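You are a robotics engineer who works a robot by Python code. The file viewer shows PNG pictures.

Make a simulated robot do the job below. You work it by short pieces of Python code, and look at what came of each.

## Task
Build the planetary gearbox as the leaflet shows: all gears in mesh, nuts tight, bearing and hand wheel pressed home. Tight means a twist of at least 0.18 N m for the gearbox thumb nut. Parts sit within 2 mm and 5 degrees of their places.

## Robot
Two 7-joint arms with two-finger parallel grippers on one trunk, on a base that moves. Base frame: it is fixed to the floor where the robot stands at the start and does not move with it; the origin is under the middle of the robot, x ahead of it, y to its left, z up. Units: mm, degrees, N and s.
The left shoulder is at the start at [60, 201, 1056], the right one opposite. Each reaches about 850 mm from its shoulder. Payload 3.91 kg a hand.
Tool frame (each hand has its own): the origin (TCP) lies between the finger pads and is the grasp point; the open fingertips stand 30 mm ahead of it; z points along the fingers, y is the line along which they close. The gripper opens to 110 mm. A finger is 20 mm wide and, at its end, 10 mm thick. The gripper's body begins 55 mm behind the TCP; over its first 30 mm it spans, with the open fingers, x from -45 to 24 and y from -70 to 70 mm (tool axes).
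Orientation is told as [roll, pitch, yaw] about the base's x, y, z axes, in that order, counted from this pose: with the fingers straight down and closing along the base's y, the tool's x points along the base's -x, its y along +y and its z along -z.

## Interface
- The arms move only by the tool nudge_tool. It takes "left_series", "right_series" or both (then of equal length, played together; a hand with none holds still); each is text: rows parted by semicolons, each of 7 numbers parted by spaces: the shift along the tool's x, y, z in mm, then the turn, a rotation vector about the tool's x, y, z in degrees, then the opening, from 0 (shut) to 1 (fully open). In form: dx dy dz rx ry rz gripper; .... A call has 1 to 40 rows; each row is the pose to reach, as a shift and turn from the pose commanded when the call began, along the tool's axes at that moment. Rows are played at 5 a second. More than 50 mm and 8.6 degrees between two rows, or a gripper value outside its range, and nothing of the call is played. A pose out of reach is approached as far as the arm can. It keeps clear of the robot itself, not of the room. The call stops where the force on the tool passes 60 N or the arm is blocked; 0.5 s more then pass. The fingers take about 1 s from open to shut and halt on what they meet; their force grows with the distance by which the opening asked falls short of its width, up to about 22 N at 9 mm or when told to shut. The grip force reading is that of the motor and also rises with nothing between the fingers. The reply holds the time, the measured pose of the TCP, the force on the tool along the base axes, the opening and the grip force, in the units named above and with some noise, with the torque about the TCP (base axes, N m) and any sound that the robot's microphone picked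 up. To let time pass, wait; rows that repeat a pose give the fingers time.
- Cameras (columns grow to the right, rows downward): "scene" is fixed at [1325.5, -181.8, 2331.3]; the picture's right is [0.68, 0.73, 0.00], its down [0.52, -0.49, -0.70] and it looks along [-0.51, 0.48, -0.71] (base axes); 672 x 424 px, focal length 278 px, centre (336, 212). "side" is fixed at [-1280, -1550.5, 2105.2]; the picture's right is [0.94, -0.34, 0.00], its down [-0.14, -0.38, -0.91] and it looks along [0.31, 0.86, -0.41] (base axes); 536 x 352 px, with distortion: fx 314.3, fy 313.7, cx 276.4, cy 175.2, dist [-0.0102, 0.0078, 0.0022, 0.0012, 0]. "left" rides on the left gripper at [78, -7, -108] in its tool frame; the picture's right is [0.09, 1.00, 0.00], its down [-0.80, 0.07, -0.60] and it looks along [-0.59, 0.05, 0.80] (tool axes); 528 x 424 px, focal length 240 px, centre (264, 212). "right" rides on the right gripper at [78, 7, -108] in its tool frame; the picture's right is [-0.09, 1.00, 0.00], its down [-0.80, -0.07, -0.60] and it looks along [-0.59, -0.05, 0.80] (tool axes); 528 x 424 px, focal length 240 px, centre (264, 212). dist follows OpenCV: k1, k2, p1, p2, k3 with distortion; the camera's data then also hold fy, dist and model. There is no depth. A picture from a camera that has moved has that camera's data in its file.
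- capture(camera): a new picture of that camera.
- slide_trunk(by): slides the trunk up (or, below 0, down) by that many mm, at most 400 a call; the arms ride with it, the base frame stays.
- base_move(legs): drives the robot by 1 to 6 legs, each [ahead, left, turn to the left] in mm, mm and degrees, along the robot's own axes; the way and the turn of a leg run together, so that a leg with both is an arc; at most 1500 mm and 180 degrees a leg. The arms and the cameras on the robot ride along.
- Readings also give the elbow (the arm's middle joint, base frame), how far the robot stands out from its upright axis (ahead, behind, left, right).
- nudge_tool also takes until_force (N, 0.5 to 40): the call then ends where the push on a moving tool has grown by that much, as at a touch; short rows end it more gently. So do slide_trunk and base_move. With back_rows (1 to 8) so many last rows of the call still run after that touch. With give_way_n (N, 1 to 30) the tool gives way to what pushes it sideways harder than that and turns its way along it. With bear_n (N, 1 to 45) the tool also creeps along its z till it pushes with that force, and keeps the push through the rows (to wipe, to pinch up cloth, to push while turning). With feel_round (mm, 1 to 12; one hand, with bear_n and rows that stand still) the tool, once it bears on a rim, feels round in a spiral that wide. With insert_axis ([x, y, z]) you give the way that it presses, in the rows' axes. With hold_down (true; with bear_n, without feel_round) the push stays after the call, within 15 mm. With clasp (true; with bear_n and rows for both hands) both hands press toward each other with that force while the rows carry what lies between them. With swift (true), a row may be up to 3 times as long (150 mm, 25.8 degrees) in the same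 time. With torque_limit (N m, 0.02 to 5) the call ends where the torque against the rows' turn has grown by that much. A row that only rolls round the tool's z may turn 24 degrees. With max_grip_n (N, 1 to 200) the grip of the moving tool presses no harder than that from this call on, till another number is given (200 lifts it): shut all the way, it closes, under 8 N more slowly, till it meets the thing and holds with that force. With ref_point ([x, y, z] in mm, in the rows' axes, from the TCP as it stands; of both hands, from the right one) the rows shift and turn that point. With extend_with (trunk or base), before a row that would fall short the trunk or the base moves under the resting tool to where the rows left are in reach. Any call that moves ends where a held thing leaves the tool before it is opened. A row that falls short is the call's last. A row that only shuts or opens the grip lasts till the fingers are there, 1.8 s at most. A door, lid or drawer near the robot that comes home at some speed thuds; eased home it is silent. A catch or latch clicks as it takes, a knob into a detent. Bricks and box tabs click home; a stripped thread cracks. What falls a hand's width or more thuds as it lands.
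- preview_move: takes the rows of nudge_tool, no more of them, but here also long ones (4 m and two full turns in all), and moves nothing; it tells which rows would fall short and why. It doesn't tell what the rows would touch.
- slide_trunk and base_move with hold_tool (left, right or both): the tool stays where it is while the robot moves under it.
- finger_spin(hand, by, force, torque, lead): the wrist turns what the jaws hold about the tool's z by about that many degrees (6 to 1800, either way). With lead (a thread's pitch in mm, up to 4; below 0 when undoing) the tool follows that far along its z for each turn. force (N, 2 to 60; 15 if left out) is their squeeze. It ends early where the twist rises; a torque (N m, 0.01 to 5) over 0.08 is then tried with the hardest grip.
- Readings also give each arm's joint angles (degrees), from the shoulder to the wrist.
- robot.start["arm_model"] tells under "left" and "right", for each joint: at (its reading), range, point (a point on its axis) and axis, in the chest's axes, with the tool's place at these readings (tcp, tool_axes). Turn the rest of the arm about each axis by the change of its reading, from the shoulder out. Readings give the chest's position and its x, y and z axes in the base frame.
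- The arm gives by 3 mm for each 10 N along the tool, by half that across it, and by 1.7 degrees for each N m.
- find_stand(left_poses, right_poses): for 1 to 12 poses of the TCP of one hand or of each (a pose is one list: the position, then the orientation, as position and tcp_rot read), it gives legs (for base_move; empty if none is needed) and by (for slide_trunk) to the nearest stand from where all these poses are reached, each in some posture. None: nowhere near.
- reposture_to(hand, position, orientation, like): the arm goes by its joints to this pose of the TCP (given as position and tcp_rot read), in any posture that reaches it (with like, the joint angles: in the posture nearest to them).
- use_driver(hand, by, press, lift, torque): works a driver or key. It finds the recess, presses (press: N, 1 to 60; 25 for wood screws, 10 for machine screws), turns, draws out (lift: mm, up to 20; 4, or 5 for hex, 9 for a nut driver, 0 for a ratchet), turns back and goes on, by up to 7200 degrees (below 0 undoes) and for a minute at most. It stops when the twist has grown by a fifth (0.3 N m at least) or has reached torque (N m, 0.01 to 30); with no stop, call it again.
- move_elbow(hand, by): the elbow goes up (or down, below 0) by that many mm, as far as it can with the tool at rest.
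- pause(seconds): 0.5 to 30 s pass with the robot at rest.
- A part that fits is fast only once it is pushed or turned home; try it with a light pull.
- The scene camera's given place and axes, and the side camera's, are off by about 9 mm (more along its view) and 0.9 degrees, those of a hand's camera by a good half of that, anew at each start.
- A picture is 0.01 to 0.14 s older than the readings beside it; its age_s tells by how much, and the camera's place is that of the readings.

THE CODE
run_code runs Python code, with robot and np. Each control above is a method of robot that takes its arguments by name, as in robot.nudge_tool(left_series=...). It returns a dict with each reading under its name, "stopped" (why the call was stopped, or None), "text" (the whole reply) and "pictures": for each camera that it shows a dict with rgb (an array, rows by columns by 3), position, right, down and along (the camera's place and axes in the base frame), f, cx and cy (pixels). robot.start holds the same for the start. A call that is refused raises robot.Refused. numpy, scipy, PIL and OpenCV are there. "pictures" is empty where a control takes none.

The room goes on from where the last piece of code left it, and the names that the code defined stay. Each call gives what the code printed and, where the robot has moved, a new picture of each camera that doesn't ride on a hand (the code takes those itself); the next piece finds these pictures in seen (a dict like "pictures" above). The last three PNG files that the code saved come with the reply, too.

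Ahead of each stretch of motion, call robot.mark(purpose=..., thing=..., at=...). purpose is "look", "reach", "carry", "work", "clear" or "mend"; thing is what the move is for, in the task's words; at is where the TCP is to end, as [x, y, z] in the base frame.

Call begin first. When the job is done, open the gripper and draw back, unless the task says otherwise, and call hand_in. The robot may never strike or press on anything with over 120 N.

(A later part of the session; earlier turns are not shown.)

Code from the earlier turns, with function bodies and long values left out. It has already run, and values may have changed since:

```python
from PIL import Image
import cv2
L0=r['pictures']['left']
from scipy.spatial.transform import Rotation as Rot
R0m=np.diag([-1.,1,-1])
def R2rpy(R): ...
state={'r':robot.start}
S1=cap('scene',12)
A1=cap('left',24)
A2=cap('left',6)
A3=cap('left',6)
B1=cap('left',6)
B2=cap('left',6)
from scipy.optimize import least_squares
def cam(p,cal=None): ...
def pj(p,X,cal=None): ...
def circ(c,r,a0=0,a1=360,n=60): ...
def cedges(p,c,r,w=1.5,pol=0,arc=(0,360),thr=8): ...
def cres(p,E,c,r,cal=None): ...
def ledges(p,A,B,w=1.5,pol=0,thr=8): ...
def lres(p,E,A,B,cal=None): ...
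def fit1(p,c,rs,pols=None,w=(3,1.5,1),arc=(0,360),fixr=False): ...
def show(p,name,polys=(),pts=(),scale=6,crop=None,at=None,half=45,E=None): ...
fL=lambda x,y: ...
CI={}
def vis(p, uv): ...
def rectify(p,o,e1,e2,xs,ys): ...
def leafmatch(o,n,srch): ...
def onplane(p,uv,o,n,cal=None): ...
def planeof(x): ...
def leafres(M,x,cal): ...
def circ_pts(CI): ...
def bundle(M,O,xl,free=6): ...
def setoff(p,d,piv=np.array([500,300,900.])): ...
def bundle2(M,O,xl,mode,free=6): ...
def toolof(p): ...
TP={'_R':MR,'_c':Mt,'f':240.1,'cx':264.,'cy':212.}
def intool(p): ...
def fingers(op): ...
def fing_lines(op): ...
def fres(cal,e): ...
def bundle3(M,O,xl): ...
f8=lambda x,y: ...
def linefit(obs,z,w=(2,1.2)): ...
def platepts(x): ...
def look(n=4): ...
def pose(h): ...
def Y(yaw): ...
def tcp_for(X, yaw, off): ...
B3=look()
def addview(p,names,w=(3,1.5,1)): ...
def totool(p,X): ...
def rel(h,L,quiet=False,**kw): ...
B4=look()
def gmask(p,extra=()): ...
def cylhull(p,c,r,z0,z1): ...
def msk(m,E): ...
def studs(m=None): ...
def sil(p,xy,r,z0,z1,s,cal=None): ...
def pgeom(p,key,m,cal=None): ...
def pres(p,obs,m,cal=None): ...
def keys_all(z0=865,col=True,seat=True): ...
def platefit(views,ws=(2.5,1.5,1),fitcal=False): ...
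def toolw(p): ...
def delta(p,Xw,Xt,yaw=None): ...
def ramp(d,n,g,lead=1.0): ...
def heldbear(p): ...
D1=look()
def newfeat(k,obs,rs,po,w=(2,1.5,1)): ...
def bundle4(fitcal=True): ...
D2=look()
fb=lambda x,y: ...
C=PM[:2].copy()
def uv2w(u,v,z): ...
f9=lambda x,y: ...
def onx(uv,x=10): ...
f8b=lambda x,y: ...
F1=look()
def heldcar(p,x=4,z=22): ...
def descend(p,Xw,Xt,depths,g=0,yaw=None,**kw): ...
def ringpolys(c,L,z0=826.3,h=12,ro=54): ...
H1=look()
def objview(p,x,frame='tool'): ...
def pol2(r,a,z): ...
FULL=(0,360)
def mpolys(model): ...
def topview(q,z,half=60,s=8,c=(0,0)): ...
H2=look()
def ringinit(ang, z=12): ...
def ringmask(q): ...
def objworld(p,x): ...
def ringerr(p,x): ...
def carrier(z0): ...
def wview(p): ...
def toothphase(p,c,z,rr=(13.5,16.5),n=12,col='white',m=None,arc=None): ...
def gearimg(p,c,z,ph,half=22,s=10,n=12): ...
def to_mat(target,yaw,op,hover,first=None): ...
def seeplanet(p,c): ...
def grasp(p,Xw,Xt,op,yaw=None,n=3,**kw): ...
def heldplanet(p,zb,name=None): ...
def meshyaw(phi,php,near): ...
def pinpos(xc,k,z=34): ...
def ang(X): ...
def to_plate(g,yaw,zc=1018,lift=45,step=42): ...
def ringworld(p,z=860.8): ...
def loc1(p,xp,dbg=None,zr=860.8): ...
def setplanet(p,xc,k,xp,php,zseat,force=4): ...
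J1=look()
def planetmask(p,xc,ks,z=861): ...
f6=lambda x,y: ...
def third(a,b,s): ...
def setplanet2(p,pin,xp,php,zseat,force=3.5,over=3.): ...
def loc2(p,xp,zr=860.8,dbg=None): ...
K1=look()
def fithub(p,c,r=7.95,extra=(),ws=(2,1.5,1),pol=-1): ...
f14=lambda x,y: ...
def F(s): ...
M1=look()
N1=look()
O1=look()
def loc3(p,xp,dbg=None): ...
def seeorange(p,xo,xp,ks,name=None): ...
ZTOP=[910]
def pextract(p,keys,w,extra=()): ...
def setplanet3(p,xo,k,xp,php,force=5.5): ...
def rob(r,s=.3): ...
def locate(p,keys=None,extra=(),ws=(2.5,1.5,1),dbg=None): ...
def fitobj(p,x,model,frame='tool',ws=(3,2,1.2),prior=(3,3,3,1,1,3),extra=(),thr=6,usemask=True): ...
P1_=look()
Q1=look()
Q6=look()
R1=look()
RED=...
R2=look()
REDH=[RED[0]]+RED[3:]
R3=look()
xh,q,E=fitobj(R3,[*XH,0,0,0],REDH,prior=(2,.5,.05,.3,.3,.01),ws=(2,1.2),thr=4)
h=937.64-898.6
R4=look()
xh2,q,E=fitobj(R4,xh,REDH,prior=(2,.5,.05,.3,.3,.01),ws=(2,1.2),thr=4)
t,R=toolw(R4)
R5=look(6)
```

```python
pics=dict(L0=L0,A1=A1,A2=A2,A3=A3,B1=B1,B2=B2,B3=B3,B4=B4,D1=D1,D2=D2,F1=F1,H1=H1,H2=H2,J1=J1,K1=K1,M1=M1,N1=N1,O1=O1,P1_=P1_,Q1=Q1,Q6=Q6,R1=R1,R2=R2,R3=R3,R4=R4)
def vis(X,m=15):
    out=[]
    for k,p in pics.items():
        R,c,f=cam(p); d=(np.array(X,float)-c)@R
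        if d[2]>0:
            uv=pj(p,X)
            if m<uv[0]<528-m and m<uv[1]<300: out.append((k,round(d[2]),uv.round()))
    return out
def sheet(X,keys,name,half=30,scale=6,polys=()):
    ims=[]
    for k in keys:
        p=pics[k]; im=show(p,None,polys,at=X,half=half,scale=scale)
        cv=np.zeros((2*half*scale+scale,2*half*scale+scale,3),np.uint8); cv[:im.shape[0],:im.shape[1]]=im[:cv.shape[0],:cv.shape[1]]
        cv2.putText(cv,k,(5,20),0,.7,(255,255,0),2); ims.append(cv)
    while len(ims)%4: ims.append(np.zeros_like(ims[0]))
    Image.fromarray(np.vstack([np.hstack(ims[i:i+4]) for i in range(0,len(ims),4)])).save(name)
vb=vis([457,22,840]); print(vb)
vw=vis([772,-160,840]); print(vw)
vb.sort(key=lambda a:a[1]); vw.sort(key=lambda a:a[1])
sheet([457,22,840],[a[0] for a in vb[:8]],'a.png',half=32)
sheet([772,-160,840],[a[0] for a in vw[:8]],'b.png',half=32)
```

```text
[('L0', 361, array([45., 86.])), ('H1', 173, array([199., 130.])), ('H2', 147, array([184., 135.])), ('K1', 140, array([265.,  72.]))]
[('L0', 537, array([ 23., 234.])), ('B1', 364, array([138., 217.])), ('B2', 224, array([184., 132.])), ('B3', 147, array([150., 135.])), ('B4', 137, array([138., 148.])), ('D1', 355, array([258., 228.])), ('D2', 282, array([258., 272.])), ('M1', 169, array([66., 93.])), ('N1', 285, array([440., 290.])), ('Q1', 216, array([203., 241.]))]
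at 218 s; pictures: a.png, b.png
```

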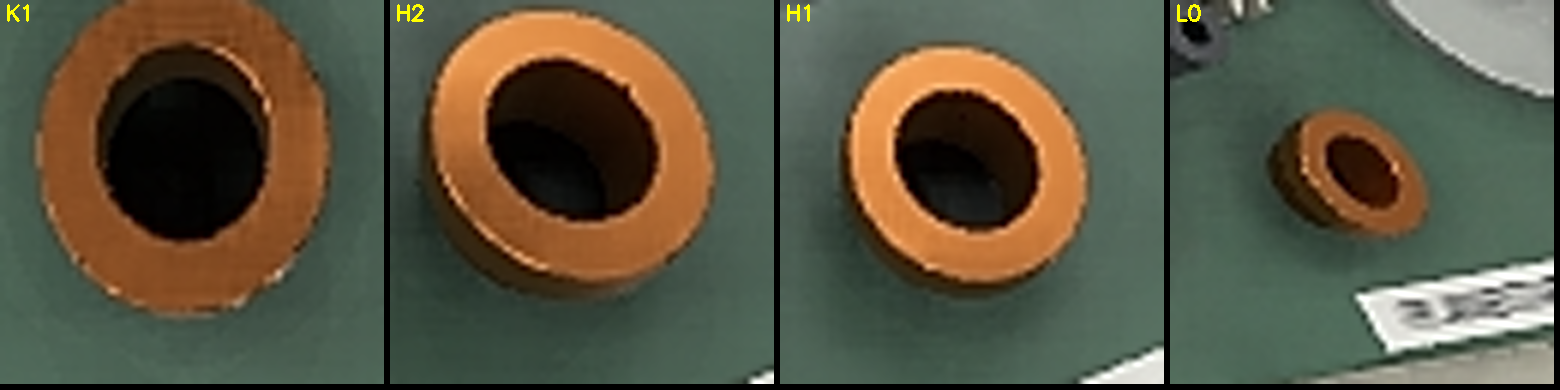

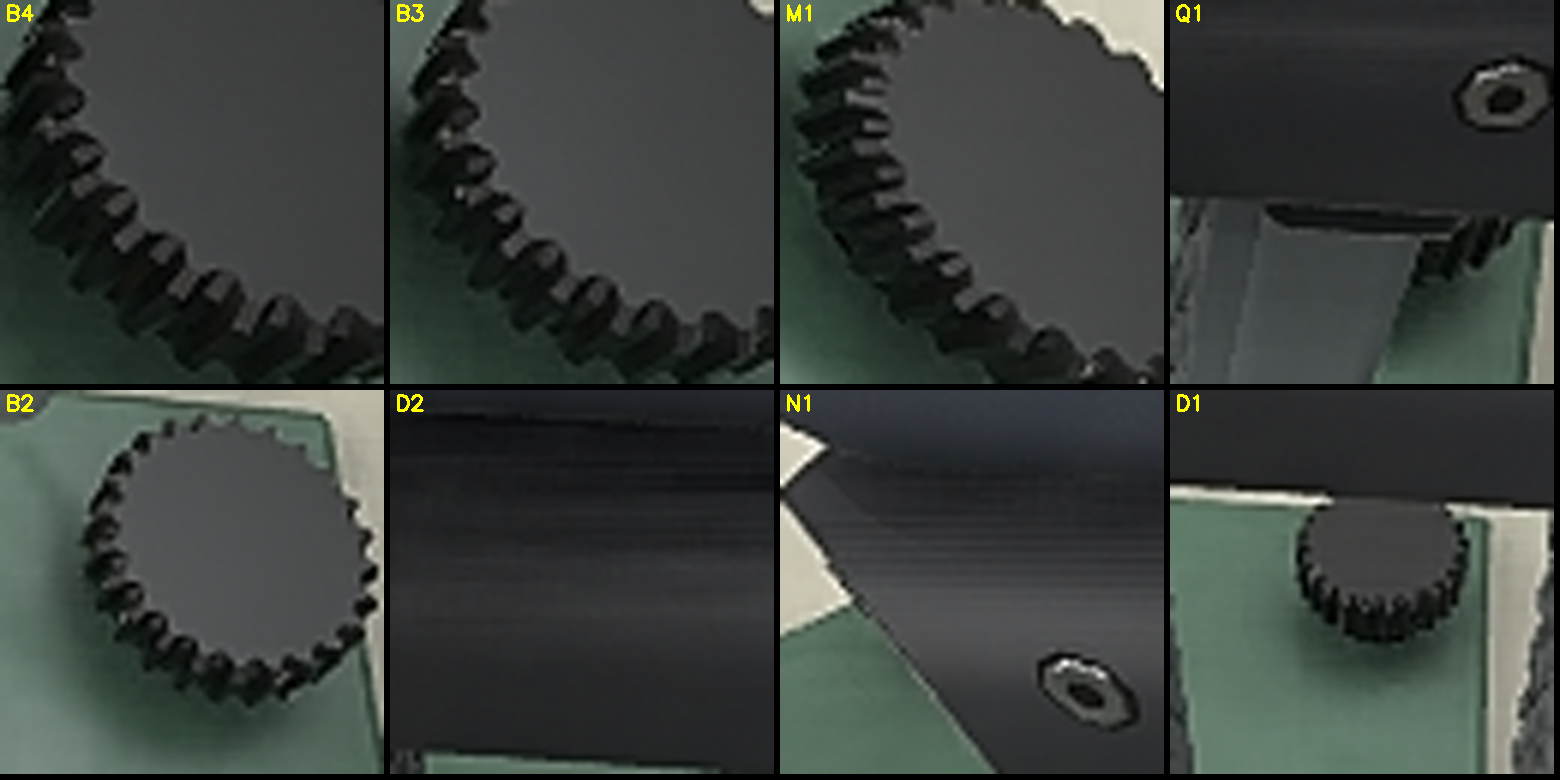

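```python
robot.mark(purpose='clear',thing='red sun shaft',at=[491,506,1015])
rel('left',[(0,0,0,0,.22),(0,0,-8,0,.24),(0,0,-28,0,.3),(0,0,-48,0,.4)])
S1=look(6); pics['S1']=S1
locate(S1,keys=keys_all(938,col=False,seat=False)+[('edge',2)],extra=[cylhull(S1,C,14,900,975)],dbg='a.png')
show(S1,'b.png',[circ([*C[:2],969.6],5),circ([*C[:2],958.6],8),circ([*C[:2],908.6],11.8)],at=[*C[:2],930],half=60,scale=9)
```

```text
left t 220.0 stop: None pos [490.8, 503.6, 1012.9] rot [-0.1, 0.3, 13.2] F [-0.4, -1.0, 0.1] T [0.0, -0.01, -0.01] open 43.7 gf 0.1 q [69.0, 35.4, -40.4, 46.9, 25.4, 83.9, -54.2]
   >> left joints allow a turn about the tool's z of: [120.0, -240.0]
Traceback (most recent call last):
  File "code92", line 3, in <module>
    S1=look(6); pics['S1']=S1
  File "code21", line 4, in look
    p=cap('left',n); cam(p); p['_R0']=p['_R'].copy(); p['_c0']=p['_c'].copy(); state['pic']=p
  File "code4", line 62, in cap
    p['hand']=h; p['state']=state['r']; pics.append(p); return p
                                        ^^^^^^^^^^^
AttributeError: 'dict' object has no attribute 'append'
at 220 s; pictures: scene, side
```

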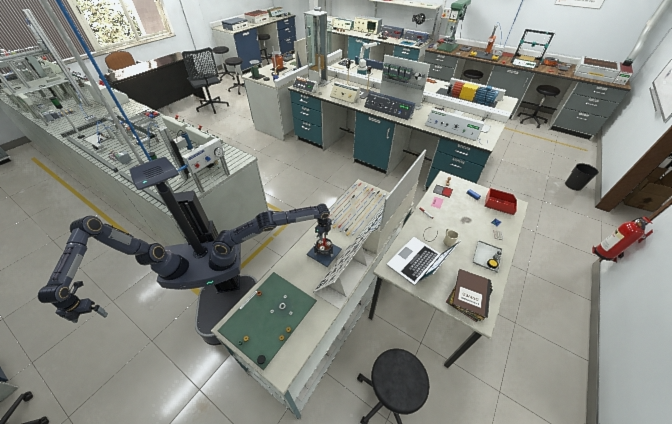

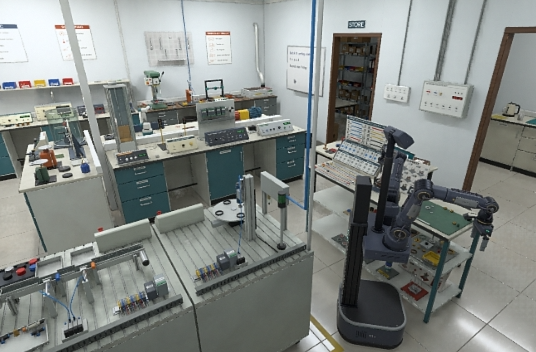

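```python
PD=pics; pics=[]
def vis(X,m=15):
    out=[]
    for k,p in PD.items():
        R,c,f=cam(p); d=(np.array(X,float)-c)@R
        if d[2]>0:
            uv=pj(p,X)
            if m<uv[0]<528-m and m<uv[1]<300: out.append((k,round(d[2]),uv.round()))
    return out
def sheet(X,keys,name,half=30,scale=6,polys=(),nc=4):
    ims=[]
    for k in keys:
        p=PD[k]; im=show(p,None,polys,at=X,half=half,scale=scale)
        cv=np.zeros((2*half*scale+scale,2*half*scale+scale,3),np.uint8); cv[:im.shape[0],:im.shape[1]]=im[:cv.shape[0],:cv.shape[1]]
        cv2.putText(cv,k,(5,20),0,.7,(255,255,0),2); ims.append(cv)
    while len(ims)%nc: ims.append(np.zeros_like(ims[0]))
    Image.fromarray(np.vstack([np.hstack(ims[i:i+nc]) for i in range(0,len(ims),nc)])).save(name)
S1=look(6); PD['S1']=S1
locate(S1,keys=keys_all(938,col=False,seat=False)+[('edge',2)],extra=[cylhull(S1,C,14,900,975)],dbg='a.png')
show(S1,'b.png',[circ([*C[:2],969.6],5),circ([*C[:2],958.6],8),circ([*C[:2],908.6],11.8)],at=[*C[:2],930],half=60,scale=9)
```

```text
cam-tool [ 489.71  503.72 1014.71] [-0.11  0.35 13.14] | right [193.9, -636.3, 1124.0] [ 131.2 -589.9 1230.6]
  locate [ 0.56  0.31 -0.63  0.04 -0.15 -0.02] sd [0.11 0.12 0.09] med 0.09 10
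a.png crop (0, 150) scale 3
b.png crop (205, 216) scale 9
at 220 s; pictures: a.png, b.png
```

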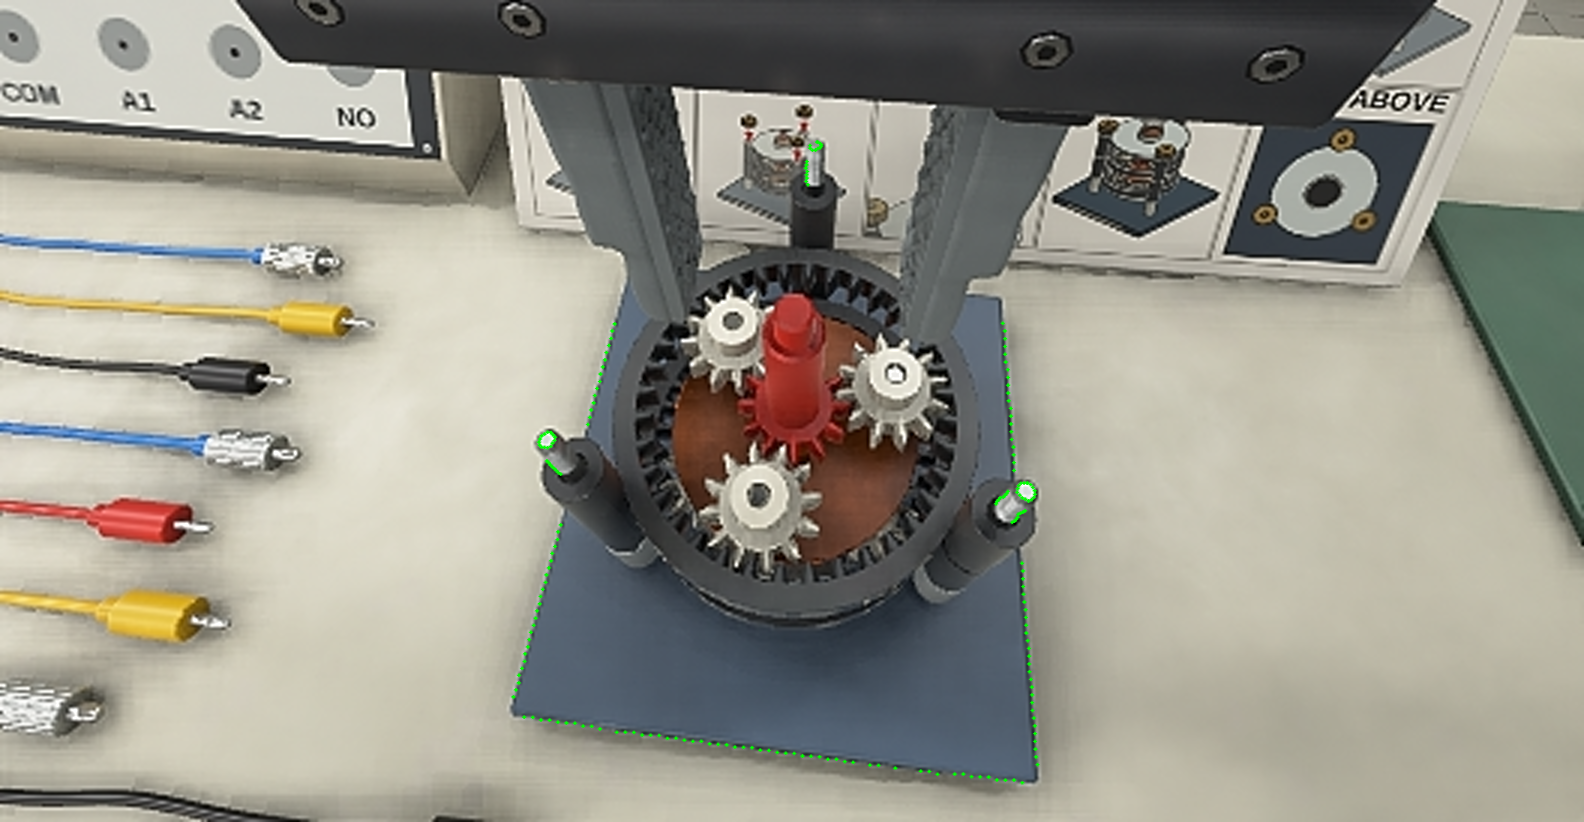

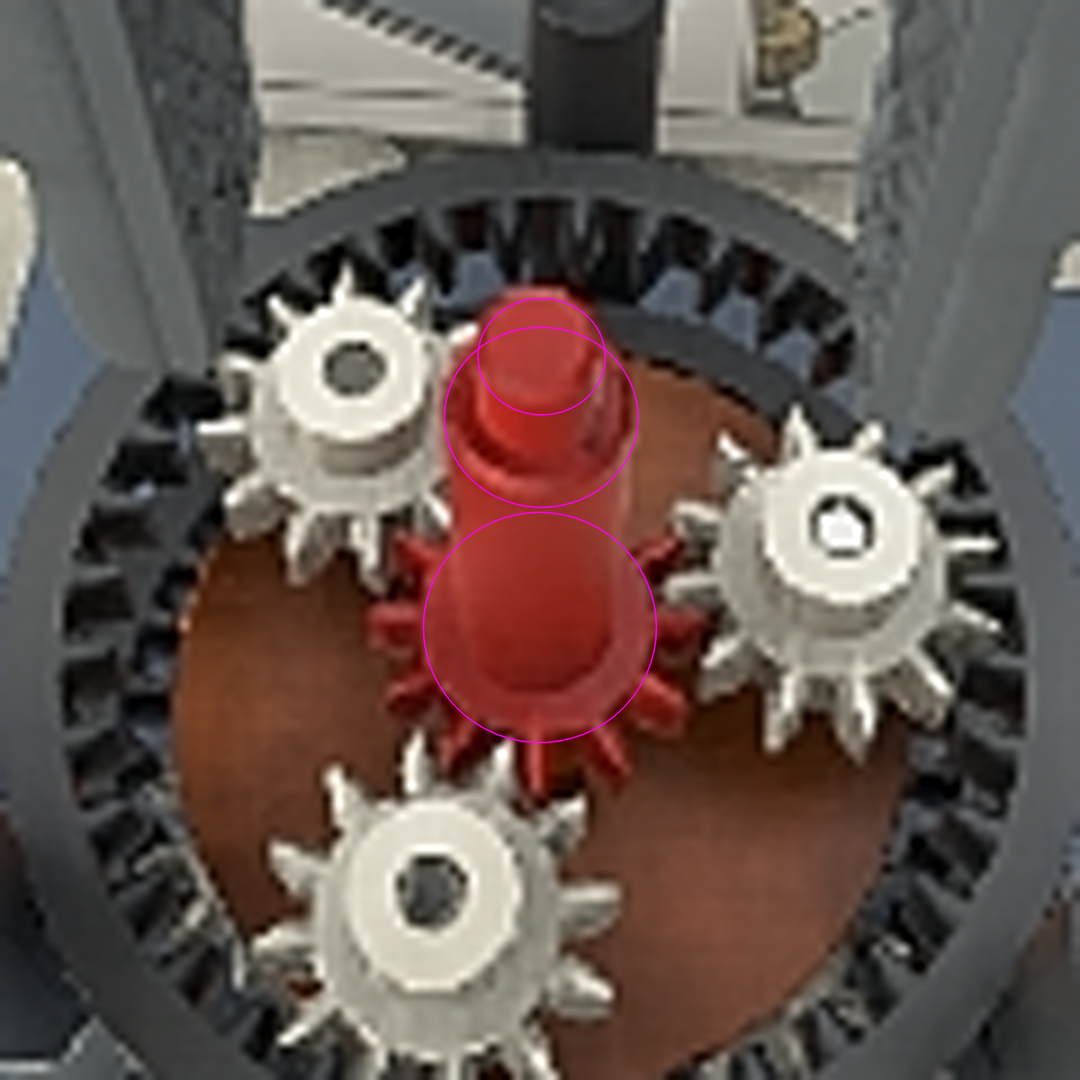

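```python
t,Rt=toolw(S1); print(t,R2rpy(Rt))
# bush multi-view
def fitmulti(ps,c,rs,pols,arcs=None,ws=(4,2.5,1.5,1)):
    c=np.array(c,float); rs=np.array(rs,float); arcs=arcs or [(0,360)]*len(rs)
    for w in ws:
        Es=[[cedges(p,c,r,w,po,a) for r,po,a in zip(rs,pols,arcs)] for p in ps]
        def F(x): return np.concatenate([cres(p,E,x[:3],r) for p,EE in zip(ps,Es) for E,r in zip(EE,x[3:]) if len(E)])
        s=least_squares(F,[*c,*rs],loss='soft_l1',f_scale=.25); c=s.x[:3]; rs=s.x[3:]
    return c,rs,float(np.median(abs(s.fun)))
cb,rb,e=fitmulti([K1,H1,H2,L0],[457,22,848],[15,8.3],[0,0]); print(cb,rb,e)
sheet(cb,['K1','H2','H1','L0'],'a.png',half=32,polys=[circ(cb,rb[0]),circ(cb,rb[1]),circ([*cb[:2],826.3],rb[1]),circ([*cb[:2],cb[2]-10],rb[0])])
for p in [K1,H1,H2]:
    print(fit1(p,cb,rb,[0,0]))
MOD=[([0,0,10],11.8,0,(100,260)),([0,0,10],8,0,(110,250)),([0,0,70],5,0,(-90,90))]
```

```text
[ 490.57  504.08 1014.3 ] [-0.1   0.19 13.12]
[460.51  23.79 846.28] [13.87  8.28] 0.3202343699485513
(array([460.42,  23.77, 846.28]), array([13.84,  8.28]), 0.18696977615633734)
(array([459.11,  23.52, 846.28]), array([13.71,  8.35]), 0.11765239529354098)
(array([460.98,  23.87, 846.28]), array([13.83,  8.42]), 0.19092203396768523)
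(p, x, frame='tool')
at 220 s; pictures: a.png
```

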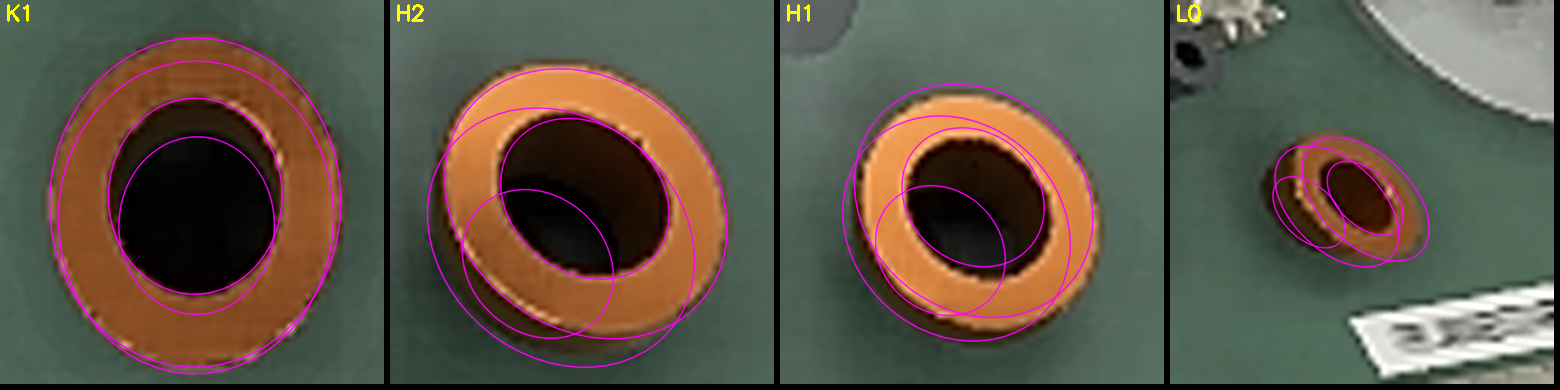

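```python
robot.mark(purpose='reach',thing='clear cover',at=[617.9,77.7,862.5])
to_mat([617.9,77.7,862.5],12.5,.45,32,first=1015)
T1=look(6); PD['T1']=T1
cbo,rbo,e=fit1(T1,[617.9,77.7,841.1],[17,11.1],[0,0],w=(5,3,1.5,1)); print(cbo,rbo,e)
EY=[(678.8,90.1),(598.2,18.9),(576.8,124.2)]
dd=cbo[:2]-[617.9,77.7]; eyes=[]
for ey in EY:
    try:
        c_,r_,e=fit1(T1,[*(np.array(ey)+dd),831.2],[8.9,3.4],[0,0],w=(2,1.5,1)); print(c_,r_,e,np.linalg.norm(c_[:2]-cbo[:2]),np.degrees(np.arctan2(*(c_[:2]-cbo[:2])[::-1]))); eyes.append(c_)
    except Exception as ex: print(ex)
show(T1,'a.png',[circ(cbo,rbo[0]),circ(cbo,rbo[1])]+[circ(c_,3.4) for c_ in eyes],scale=3)
```

```text
left t 223.4 stop: None pos [620.4, 80.9, 893.3] rot [0.0, -0.3, 12.7] F [0.0, -0.2, -0.1] T [-0.03, 0.02, 0.0] open 49.8 gf 0.1 q [8.4, 33.2, -37.1, 92.9, 5.2, 46.2, 1.6]
   >> left joints allow a turn about the tool's z of: [200.0, -210.0]
  cam-tool [618.93  80.41 893.71] [ 0.13 -0.36 12.64] | right [193.0, -636.4, 1122.8] [ 131.  -589.6 1230.6]
[616.76  78.27 841.1 ] [16.97 11.4 ] 0.195304771602627
[677.7  90.6 831.2] [8.88 3.37] 0.11503077470328296 62.176508685081664 11.437435986681914
[597.07  19.35 831.2 ] [8.84 3.48] 0.10202398541281961 62.12462632665031 -108.48349811944401
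[575.71 124.92 831.2 ] [8.88 3.47] 0.10193557774093014 62.132045438888596 131.34963636268807
a.png crop (0, 150) scale 3
at 223 s; pictures: scene, side, a.png
```

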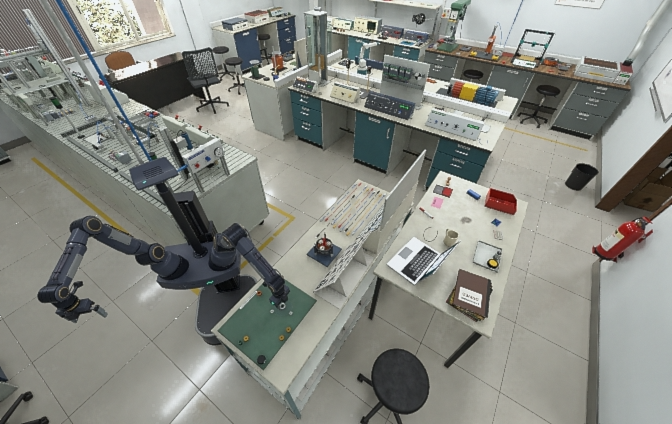

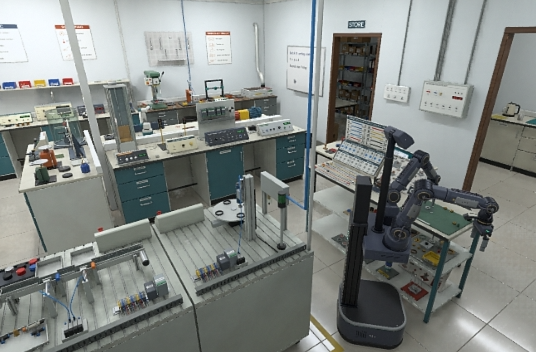

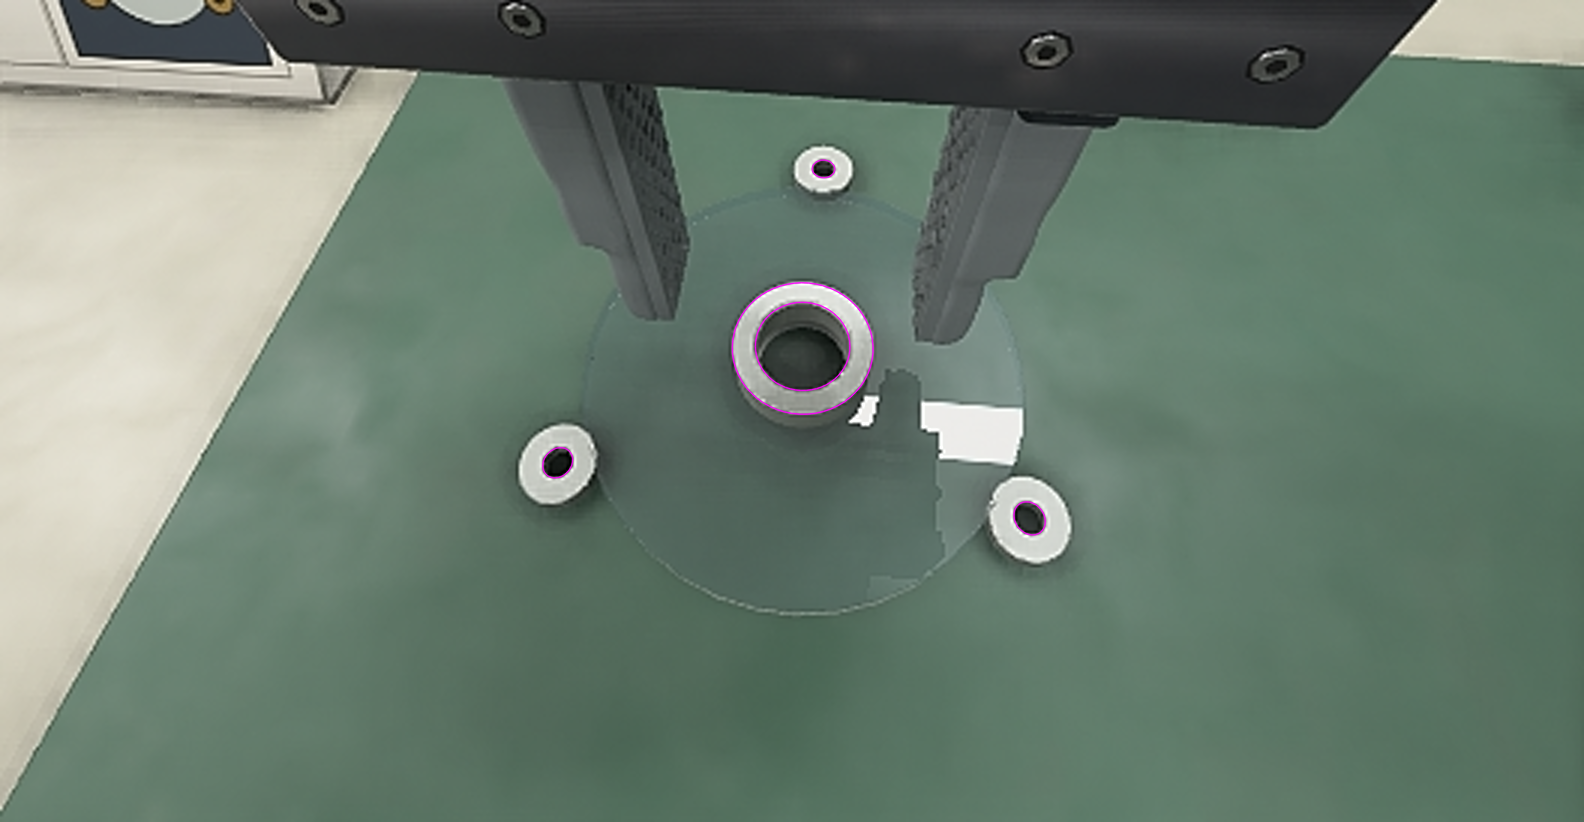

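```python
grasp(T1,[616.7,78.3,841.4],[0,0,21.5],.45,yaw=12.0)
T2=look(6); PD['T2']=T2
COV=[([0,0,15],17,0,(120,240)),([0,0,15],17,0,(-50,50)),([0,0,15],11.4,0,FULL)]
for a in (0,120,240):
    COV+=[(pol2(62,a,5),8.87,0,FULL),(pol2(62,a,5),3.45,0,FULL)]
xc,q,E=fitobj(T2,[0,0,36.5,0,0,-.5],COV,'tool')
print(objworld(T2,xc)[0],R2rpy(toolw(T2)[1]))
show(q,'a.png',mpolys(COV),scale=3,E=E)
```

```text
d [ 2.84 -1.64 30.79  0.13  0.36  0.64]
left t 225.1 stop: None pos [619.9, 77.8, 863.0] rot [0.0, 0.2, 12.3] F [0.0, 0.3, -0.1] T [0.04, -0.01, 0.02] open 33.2 gf 21.5 q [11.0, 36.7, -35.1, 93.1, 6.8, 42.9, 0.2]
   >> left joints allow a turn about the tool's z of: [210.0, -210.0]
  cam-tool [619.09  77.4  864.64] [-0.13  0.25 12.19] | right [193.3, -636.5, 1122.8] [ 131.3 -589.6 1230.6]
  obj [ 0.41 -0.01 37.22 -0.05  0.25 -0.76] sd [0.03 0.02 0.06 0.11 0.11 0.05] res [(49, 0.1), (43, 0.01), (102, -0.31), (93, -0.0), (36, 0.09), (90, -0.0), (38, 0.15)]
[618.55  77.18 827.42] [-0.13  0.25 12.19]
a.png crop (0, 150) scale 3
at 225 s; pictures: scene, side, a.png
```

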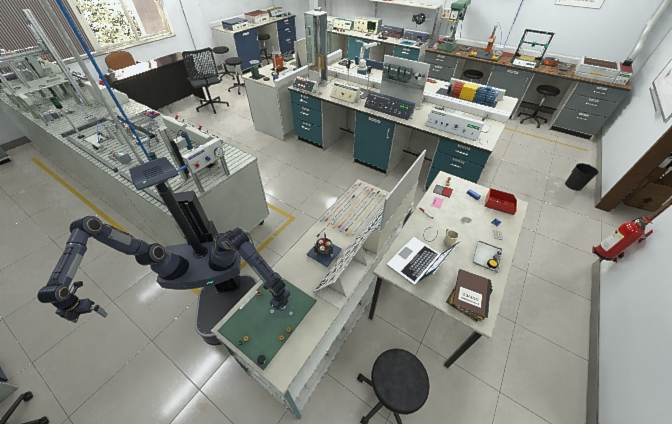

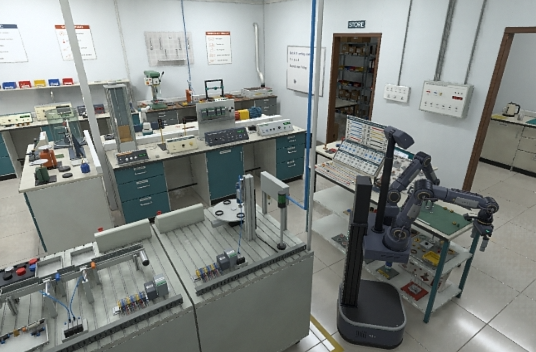

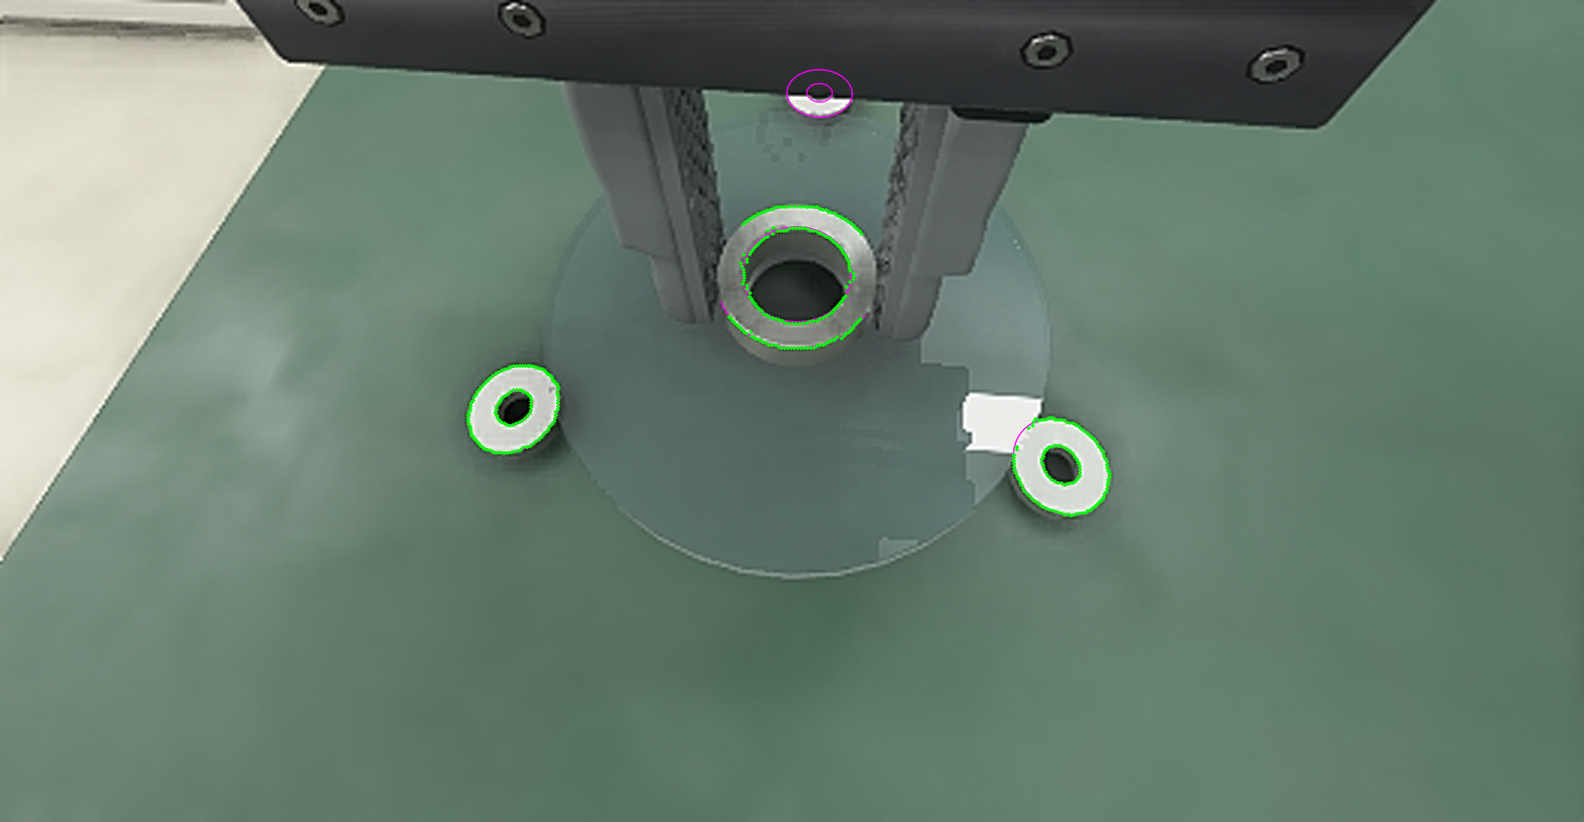

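```python
robot.mark(purpose='carry',thing='clear cover',at=[491,504.5,972])
g=tcp_for([*C[:2],976],13.24,xc[:3]); print(g)
to_plate(g,13.24,zc=1028,lift=45)
T3=look(6); PD['T3']=T3
xc,q,E=fitobj(T3,xc,COV,'tool')
show(q,'a.png',mpolys(COV),scale=3,E=E)
```

```text
[ 491.24  504.48 1013.22]
left t 228.5 stop: None pos [493.0, 505.6, 1011.5] rot [-0.1, -0.1, 13.1] F [0.4, -0.7, -0.2] T [0.02, -0.02, 0.0] open 33.2 gf 21.8 q [69.6, 35.5, -39.2, 46.6, 25.1, 83.7, -54.0]
   >> left joints allow a turn about the tool's z of: [120.0, -240.0]
  cam-tool [ 491.15  504.14 1012.75] [-0.29  0.01 13.06] | right [194.7, -635.5, 1124.4] [ 131.1 -589.8 1230.6]
  obj [ 0.27 -0.02 37.53  1.1   0.42 -0.4 ] sd [0.04 0.03 0.07 0.15 0.13 0.06] res [(41, -0.58), (43, 0.09), (98, -0.38), (72, -0.27), (36, 0.11), (96, -0.05), (36, 0.34)]
a.png crop (0, 150) scale 3
at 228 s; pictures: scene, side, a.png
```

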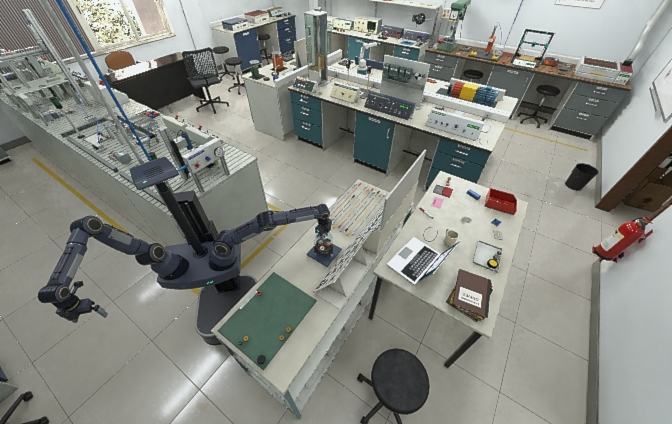

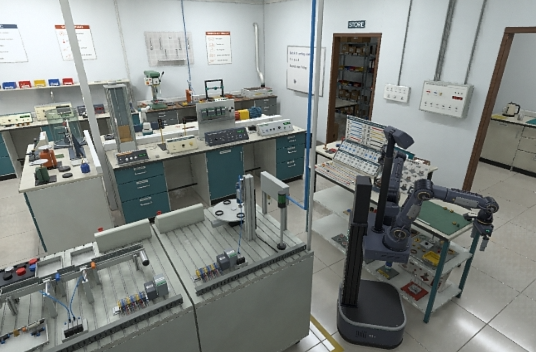

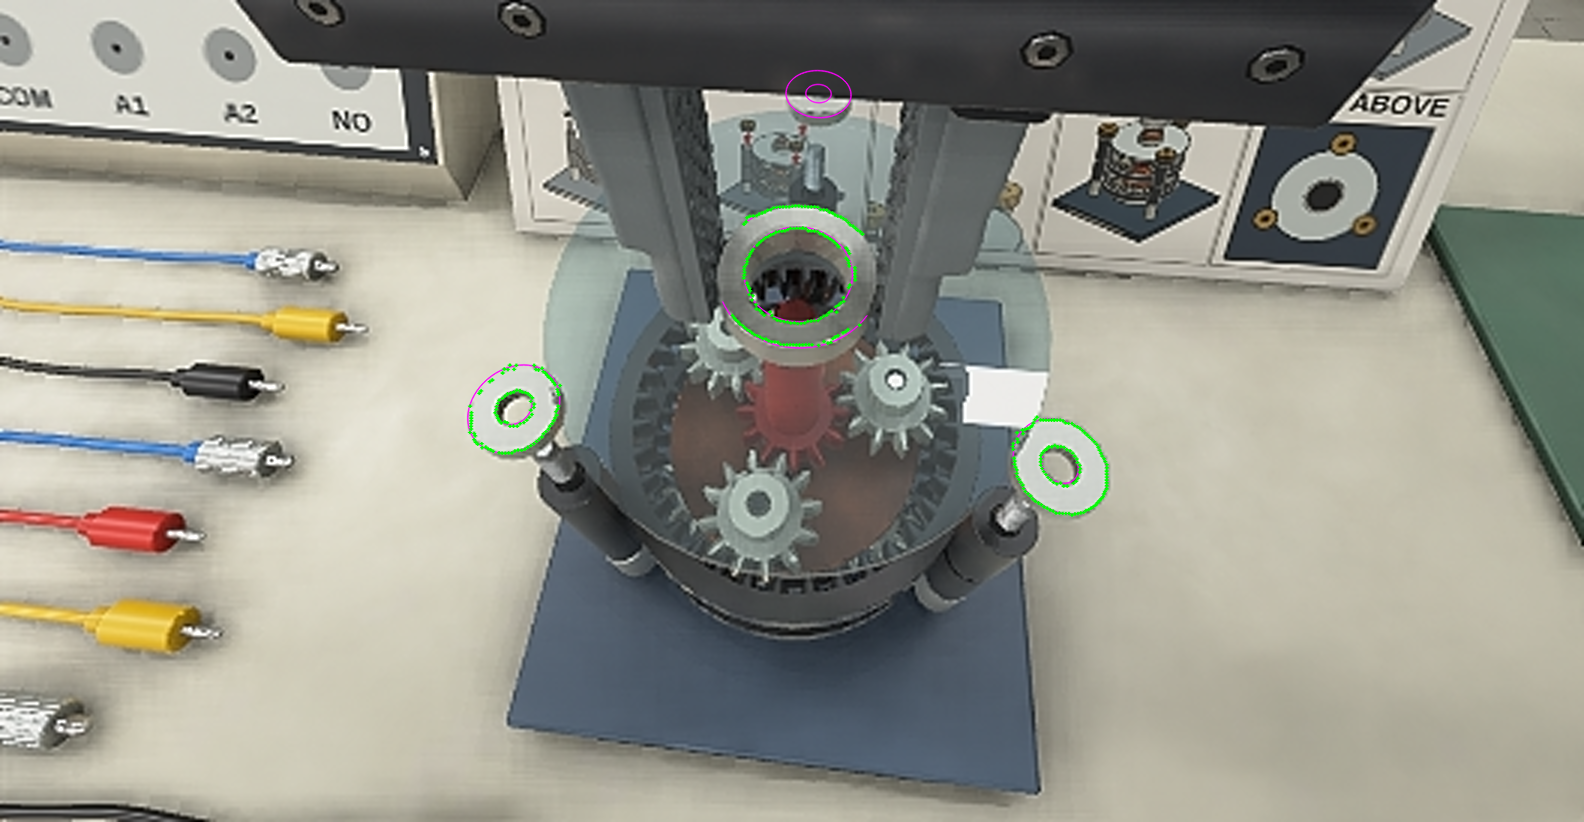

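```python
xc=np.array([0.41,-0.01,37.22,-0.05,0.25,-0.76])
def covmask(x): 
    out=[]
    for a in (0,120,240):
        c_=x[:3]+R0m@Rot.from_euler('xyz',x[3:],degrees=True).as_matrix()@np.array(pol2(62,a,0)); out.append(cylhull(TP,c_[:2],9.3,c_[2]-5.5,c_[2]+.5))
    out.append(cylhull(TP,x[:2],17.5,x[2]-15,x[2])); return out
locate(T3,keys=keys_all(938,col=False,seat=False)+[('edge',2)],extra=covmask(xc),dbg='a.png')
ringerr(T3,xc)
print(toolw(T3)[0])
```

```text
locate [ 0.93  0.13  0.3   0.15 -0.1  -0.06] sd [0.14 0.18 0.13] med 0.09 7
a.png crop (0, 150) scale 3
  ring at [491.98 504.3  976.02] [-0.21  0.13 12.24] legs off [array([80.4 , 72.22]), array([-101.11,   32.42]), array([  24.11, -104.87])]
[ 492.28  504.48 1013.24]
at 228 s; pictures: a.png
```

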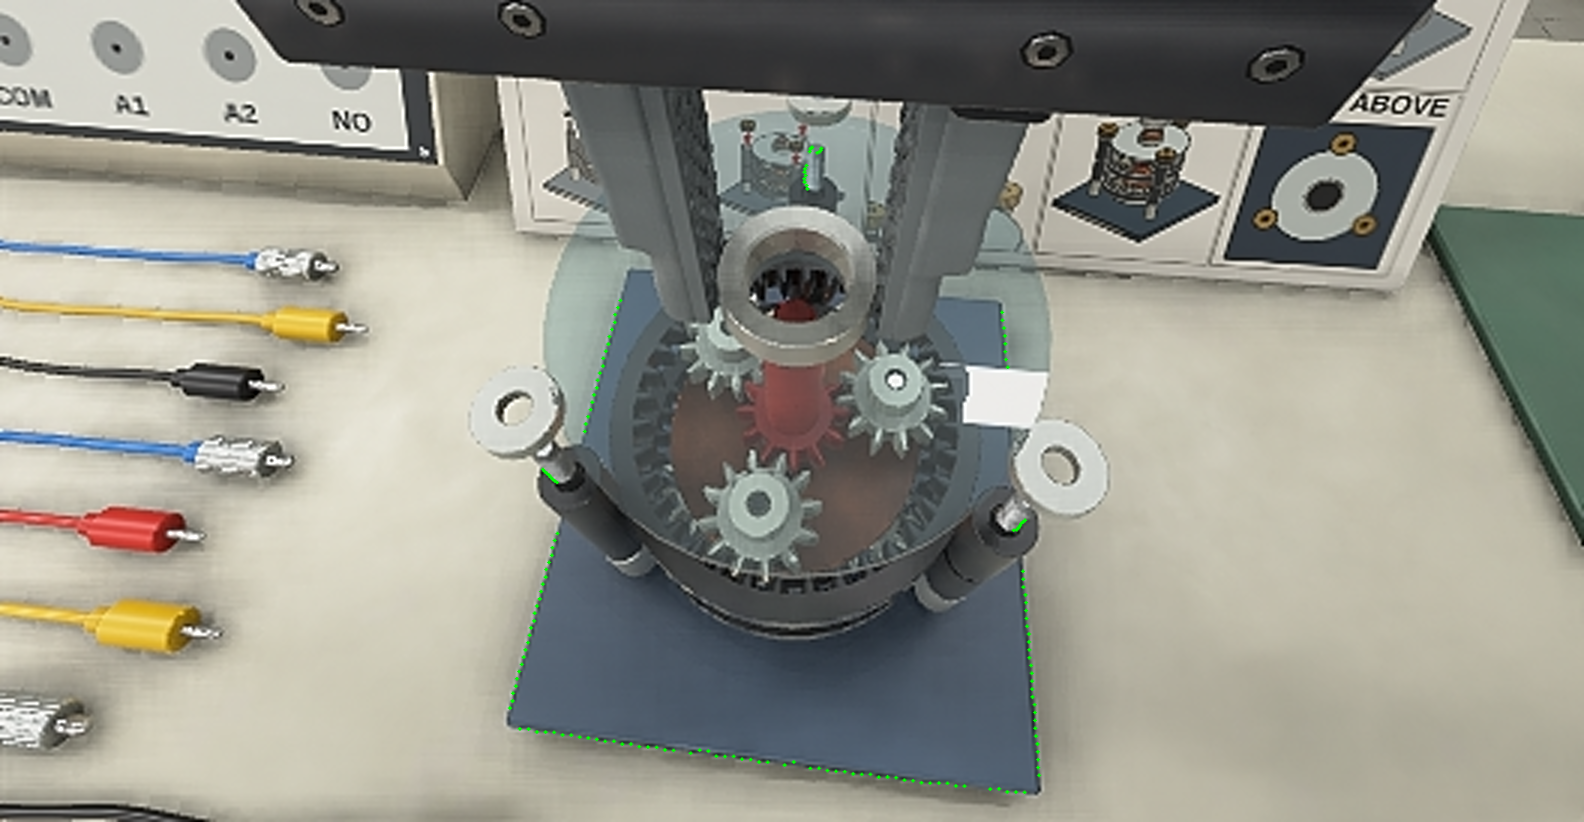

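```python
descend(T3,C[:2],xc[:3],[5,10,14.5],yaw=13.24)
T4=look(6); PD['T4']=T4
locate(T4,keys=keys_all(938,col=False,seat=False)+[('edge',2)],extra=covmask(xc),dbg='a.png')
def coverr(p,x):
    o,Ro=objworld(p,x); print('  cover at',o,Rot.from_matrix(Ro).as_euler('xyz',degrees=True),[min([((o+Ro@pol2(62,a,0))[:2]-s).round(2) for s in studs()],key=np.linalg.norm) for a in (0,120,240)])
coverr(T4,xc)
```

```text
first [ 1.06  0.29  5.   -0.08  0.06 -0.24  0.  ] last [ 1.08  0.32 14.5  -0.08  0.06 -0.24  0.  ]
left t 229.4 stop: None pos [491.0, 504.5, 998.1] rot [-0.1, 0.0, 13.1] F [-0.3, 0.3, -0.9] T [-0.01, 0.0, 0.0] open 33.2 gf 21.9 q [69.3, 35.8, -39.0, 48.7, 25.1, 81.4, -54.5]
   >> left joints allow a turn about the tool's z of: [120.0, -240.0]
  cam-tool [489.81 505.26 998.78] [-0.11  0.01 12.98] | right [194.8, -635.4, 1124.4] [ 131.2 -589.7 1230.7]
  locate [ 0.93 -1.04  0.46 -0.05 -0.03  0.03] sd [0.34 0.38 0.17] med 0.09 3
a.png crop (0, 150) scale 3
  cover at [490.42 503.97 962.04] [-0.21  0.24 12.26] [array([-0.4 , -0.65]), array([-0.22, -0.26]), array([-0.64, -0.3 ])]
at 229 s; pictures: scene, side, a.png
```

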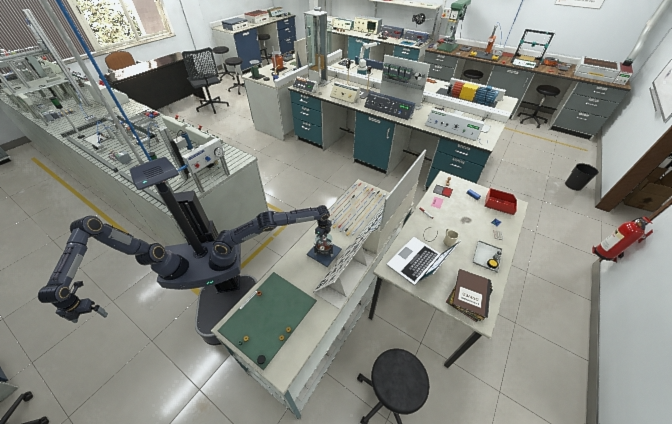

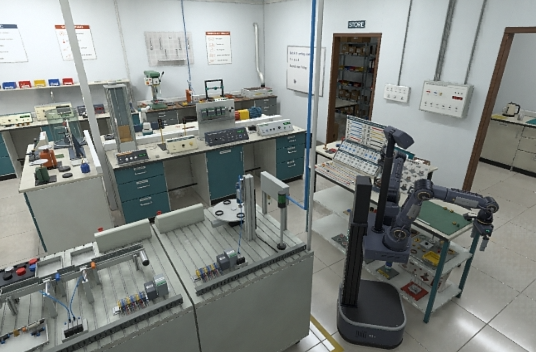

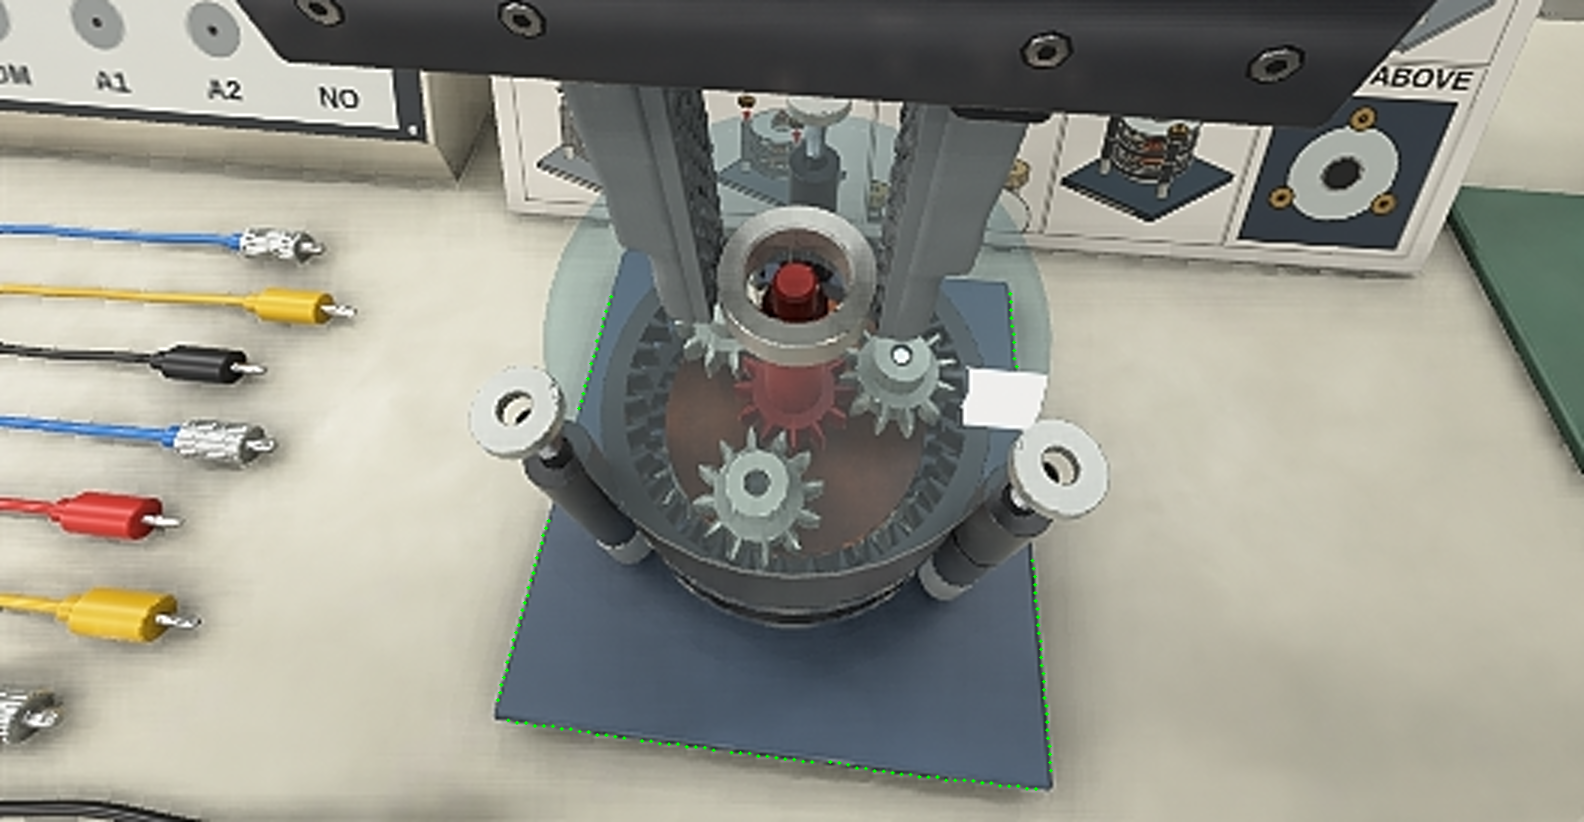

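```python
descend(T4,C[:2]+[-.1,-.1],xc[:3],[2,4,6,10,15,20,24,26,28,30],yaw=13.15,until_force=6)
T5=look(6); PD['T5']=T5
ZTOP[0]=941
locate(T5,keys=[('edge',i) for i in range(4)]+[('tip',i) for i in range(3)],extra=[],dbg='a.png')
coverr(T5,xc)
```

```text
first [-0.38  0.18  2.   -0.08  0.01 -0.13  0.  ] last [-0.38  0.26 30.   -0.08  0.01 -0.13  0.  ]
left t 232.2 stop: stopped in row 10 (left hand): the force on the tool changed by as much as was asked; the commanded pose now lies on the row's line, as far along as the tool got pos [491.0, 506.3, 972.7] rot [0.1, 0.2, 13.3] F [1.5, -0.6, -0.2] T [-0.04, -0.05, -0.04] open 33.2 gf 22.0 q [68.4, 37.9, -40.7, 50.8, 27.0, 78.1, -55.2]
   >> left joints allow a turn about the tool's z of: [130.0, -240.0]
   >> stopped in row 10 (left hand): the force on the tool changed by as much as was asked; the commanded pose now lies on the row's line, as far along as the tool got
  cam-tool [490.06 505.47 971.33] [ 0.04  0.28 13.41] | right [194.8, -635.6, 1124.3] [ 131.2 -589.9 1230.5]
  locate [-1.39  0.17  0.4  -0.1  -0.54  0.01] sd [0.14 0.13 0.08] med 0.17 5
a.png crop (0, 150) scale 3
  cover at [489.47 505.29 935.17] [-0.23  0.02 12.66] [array([-1.44,  1.1 ]), array([-1.49,  0.77]), array([-1.18,  0.89])]
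at 232 s; pictures: scene, side, a.png
```

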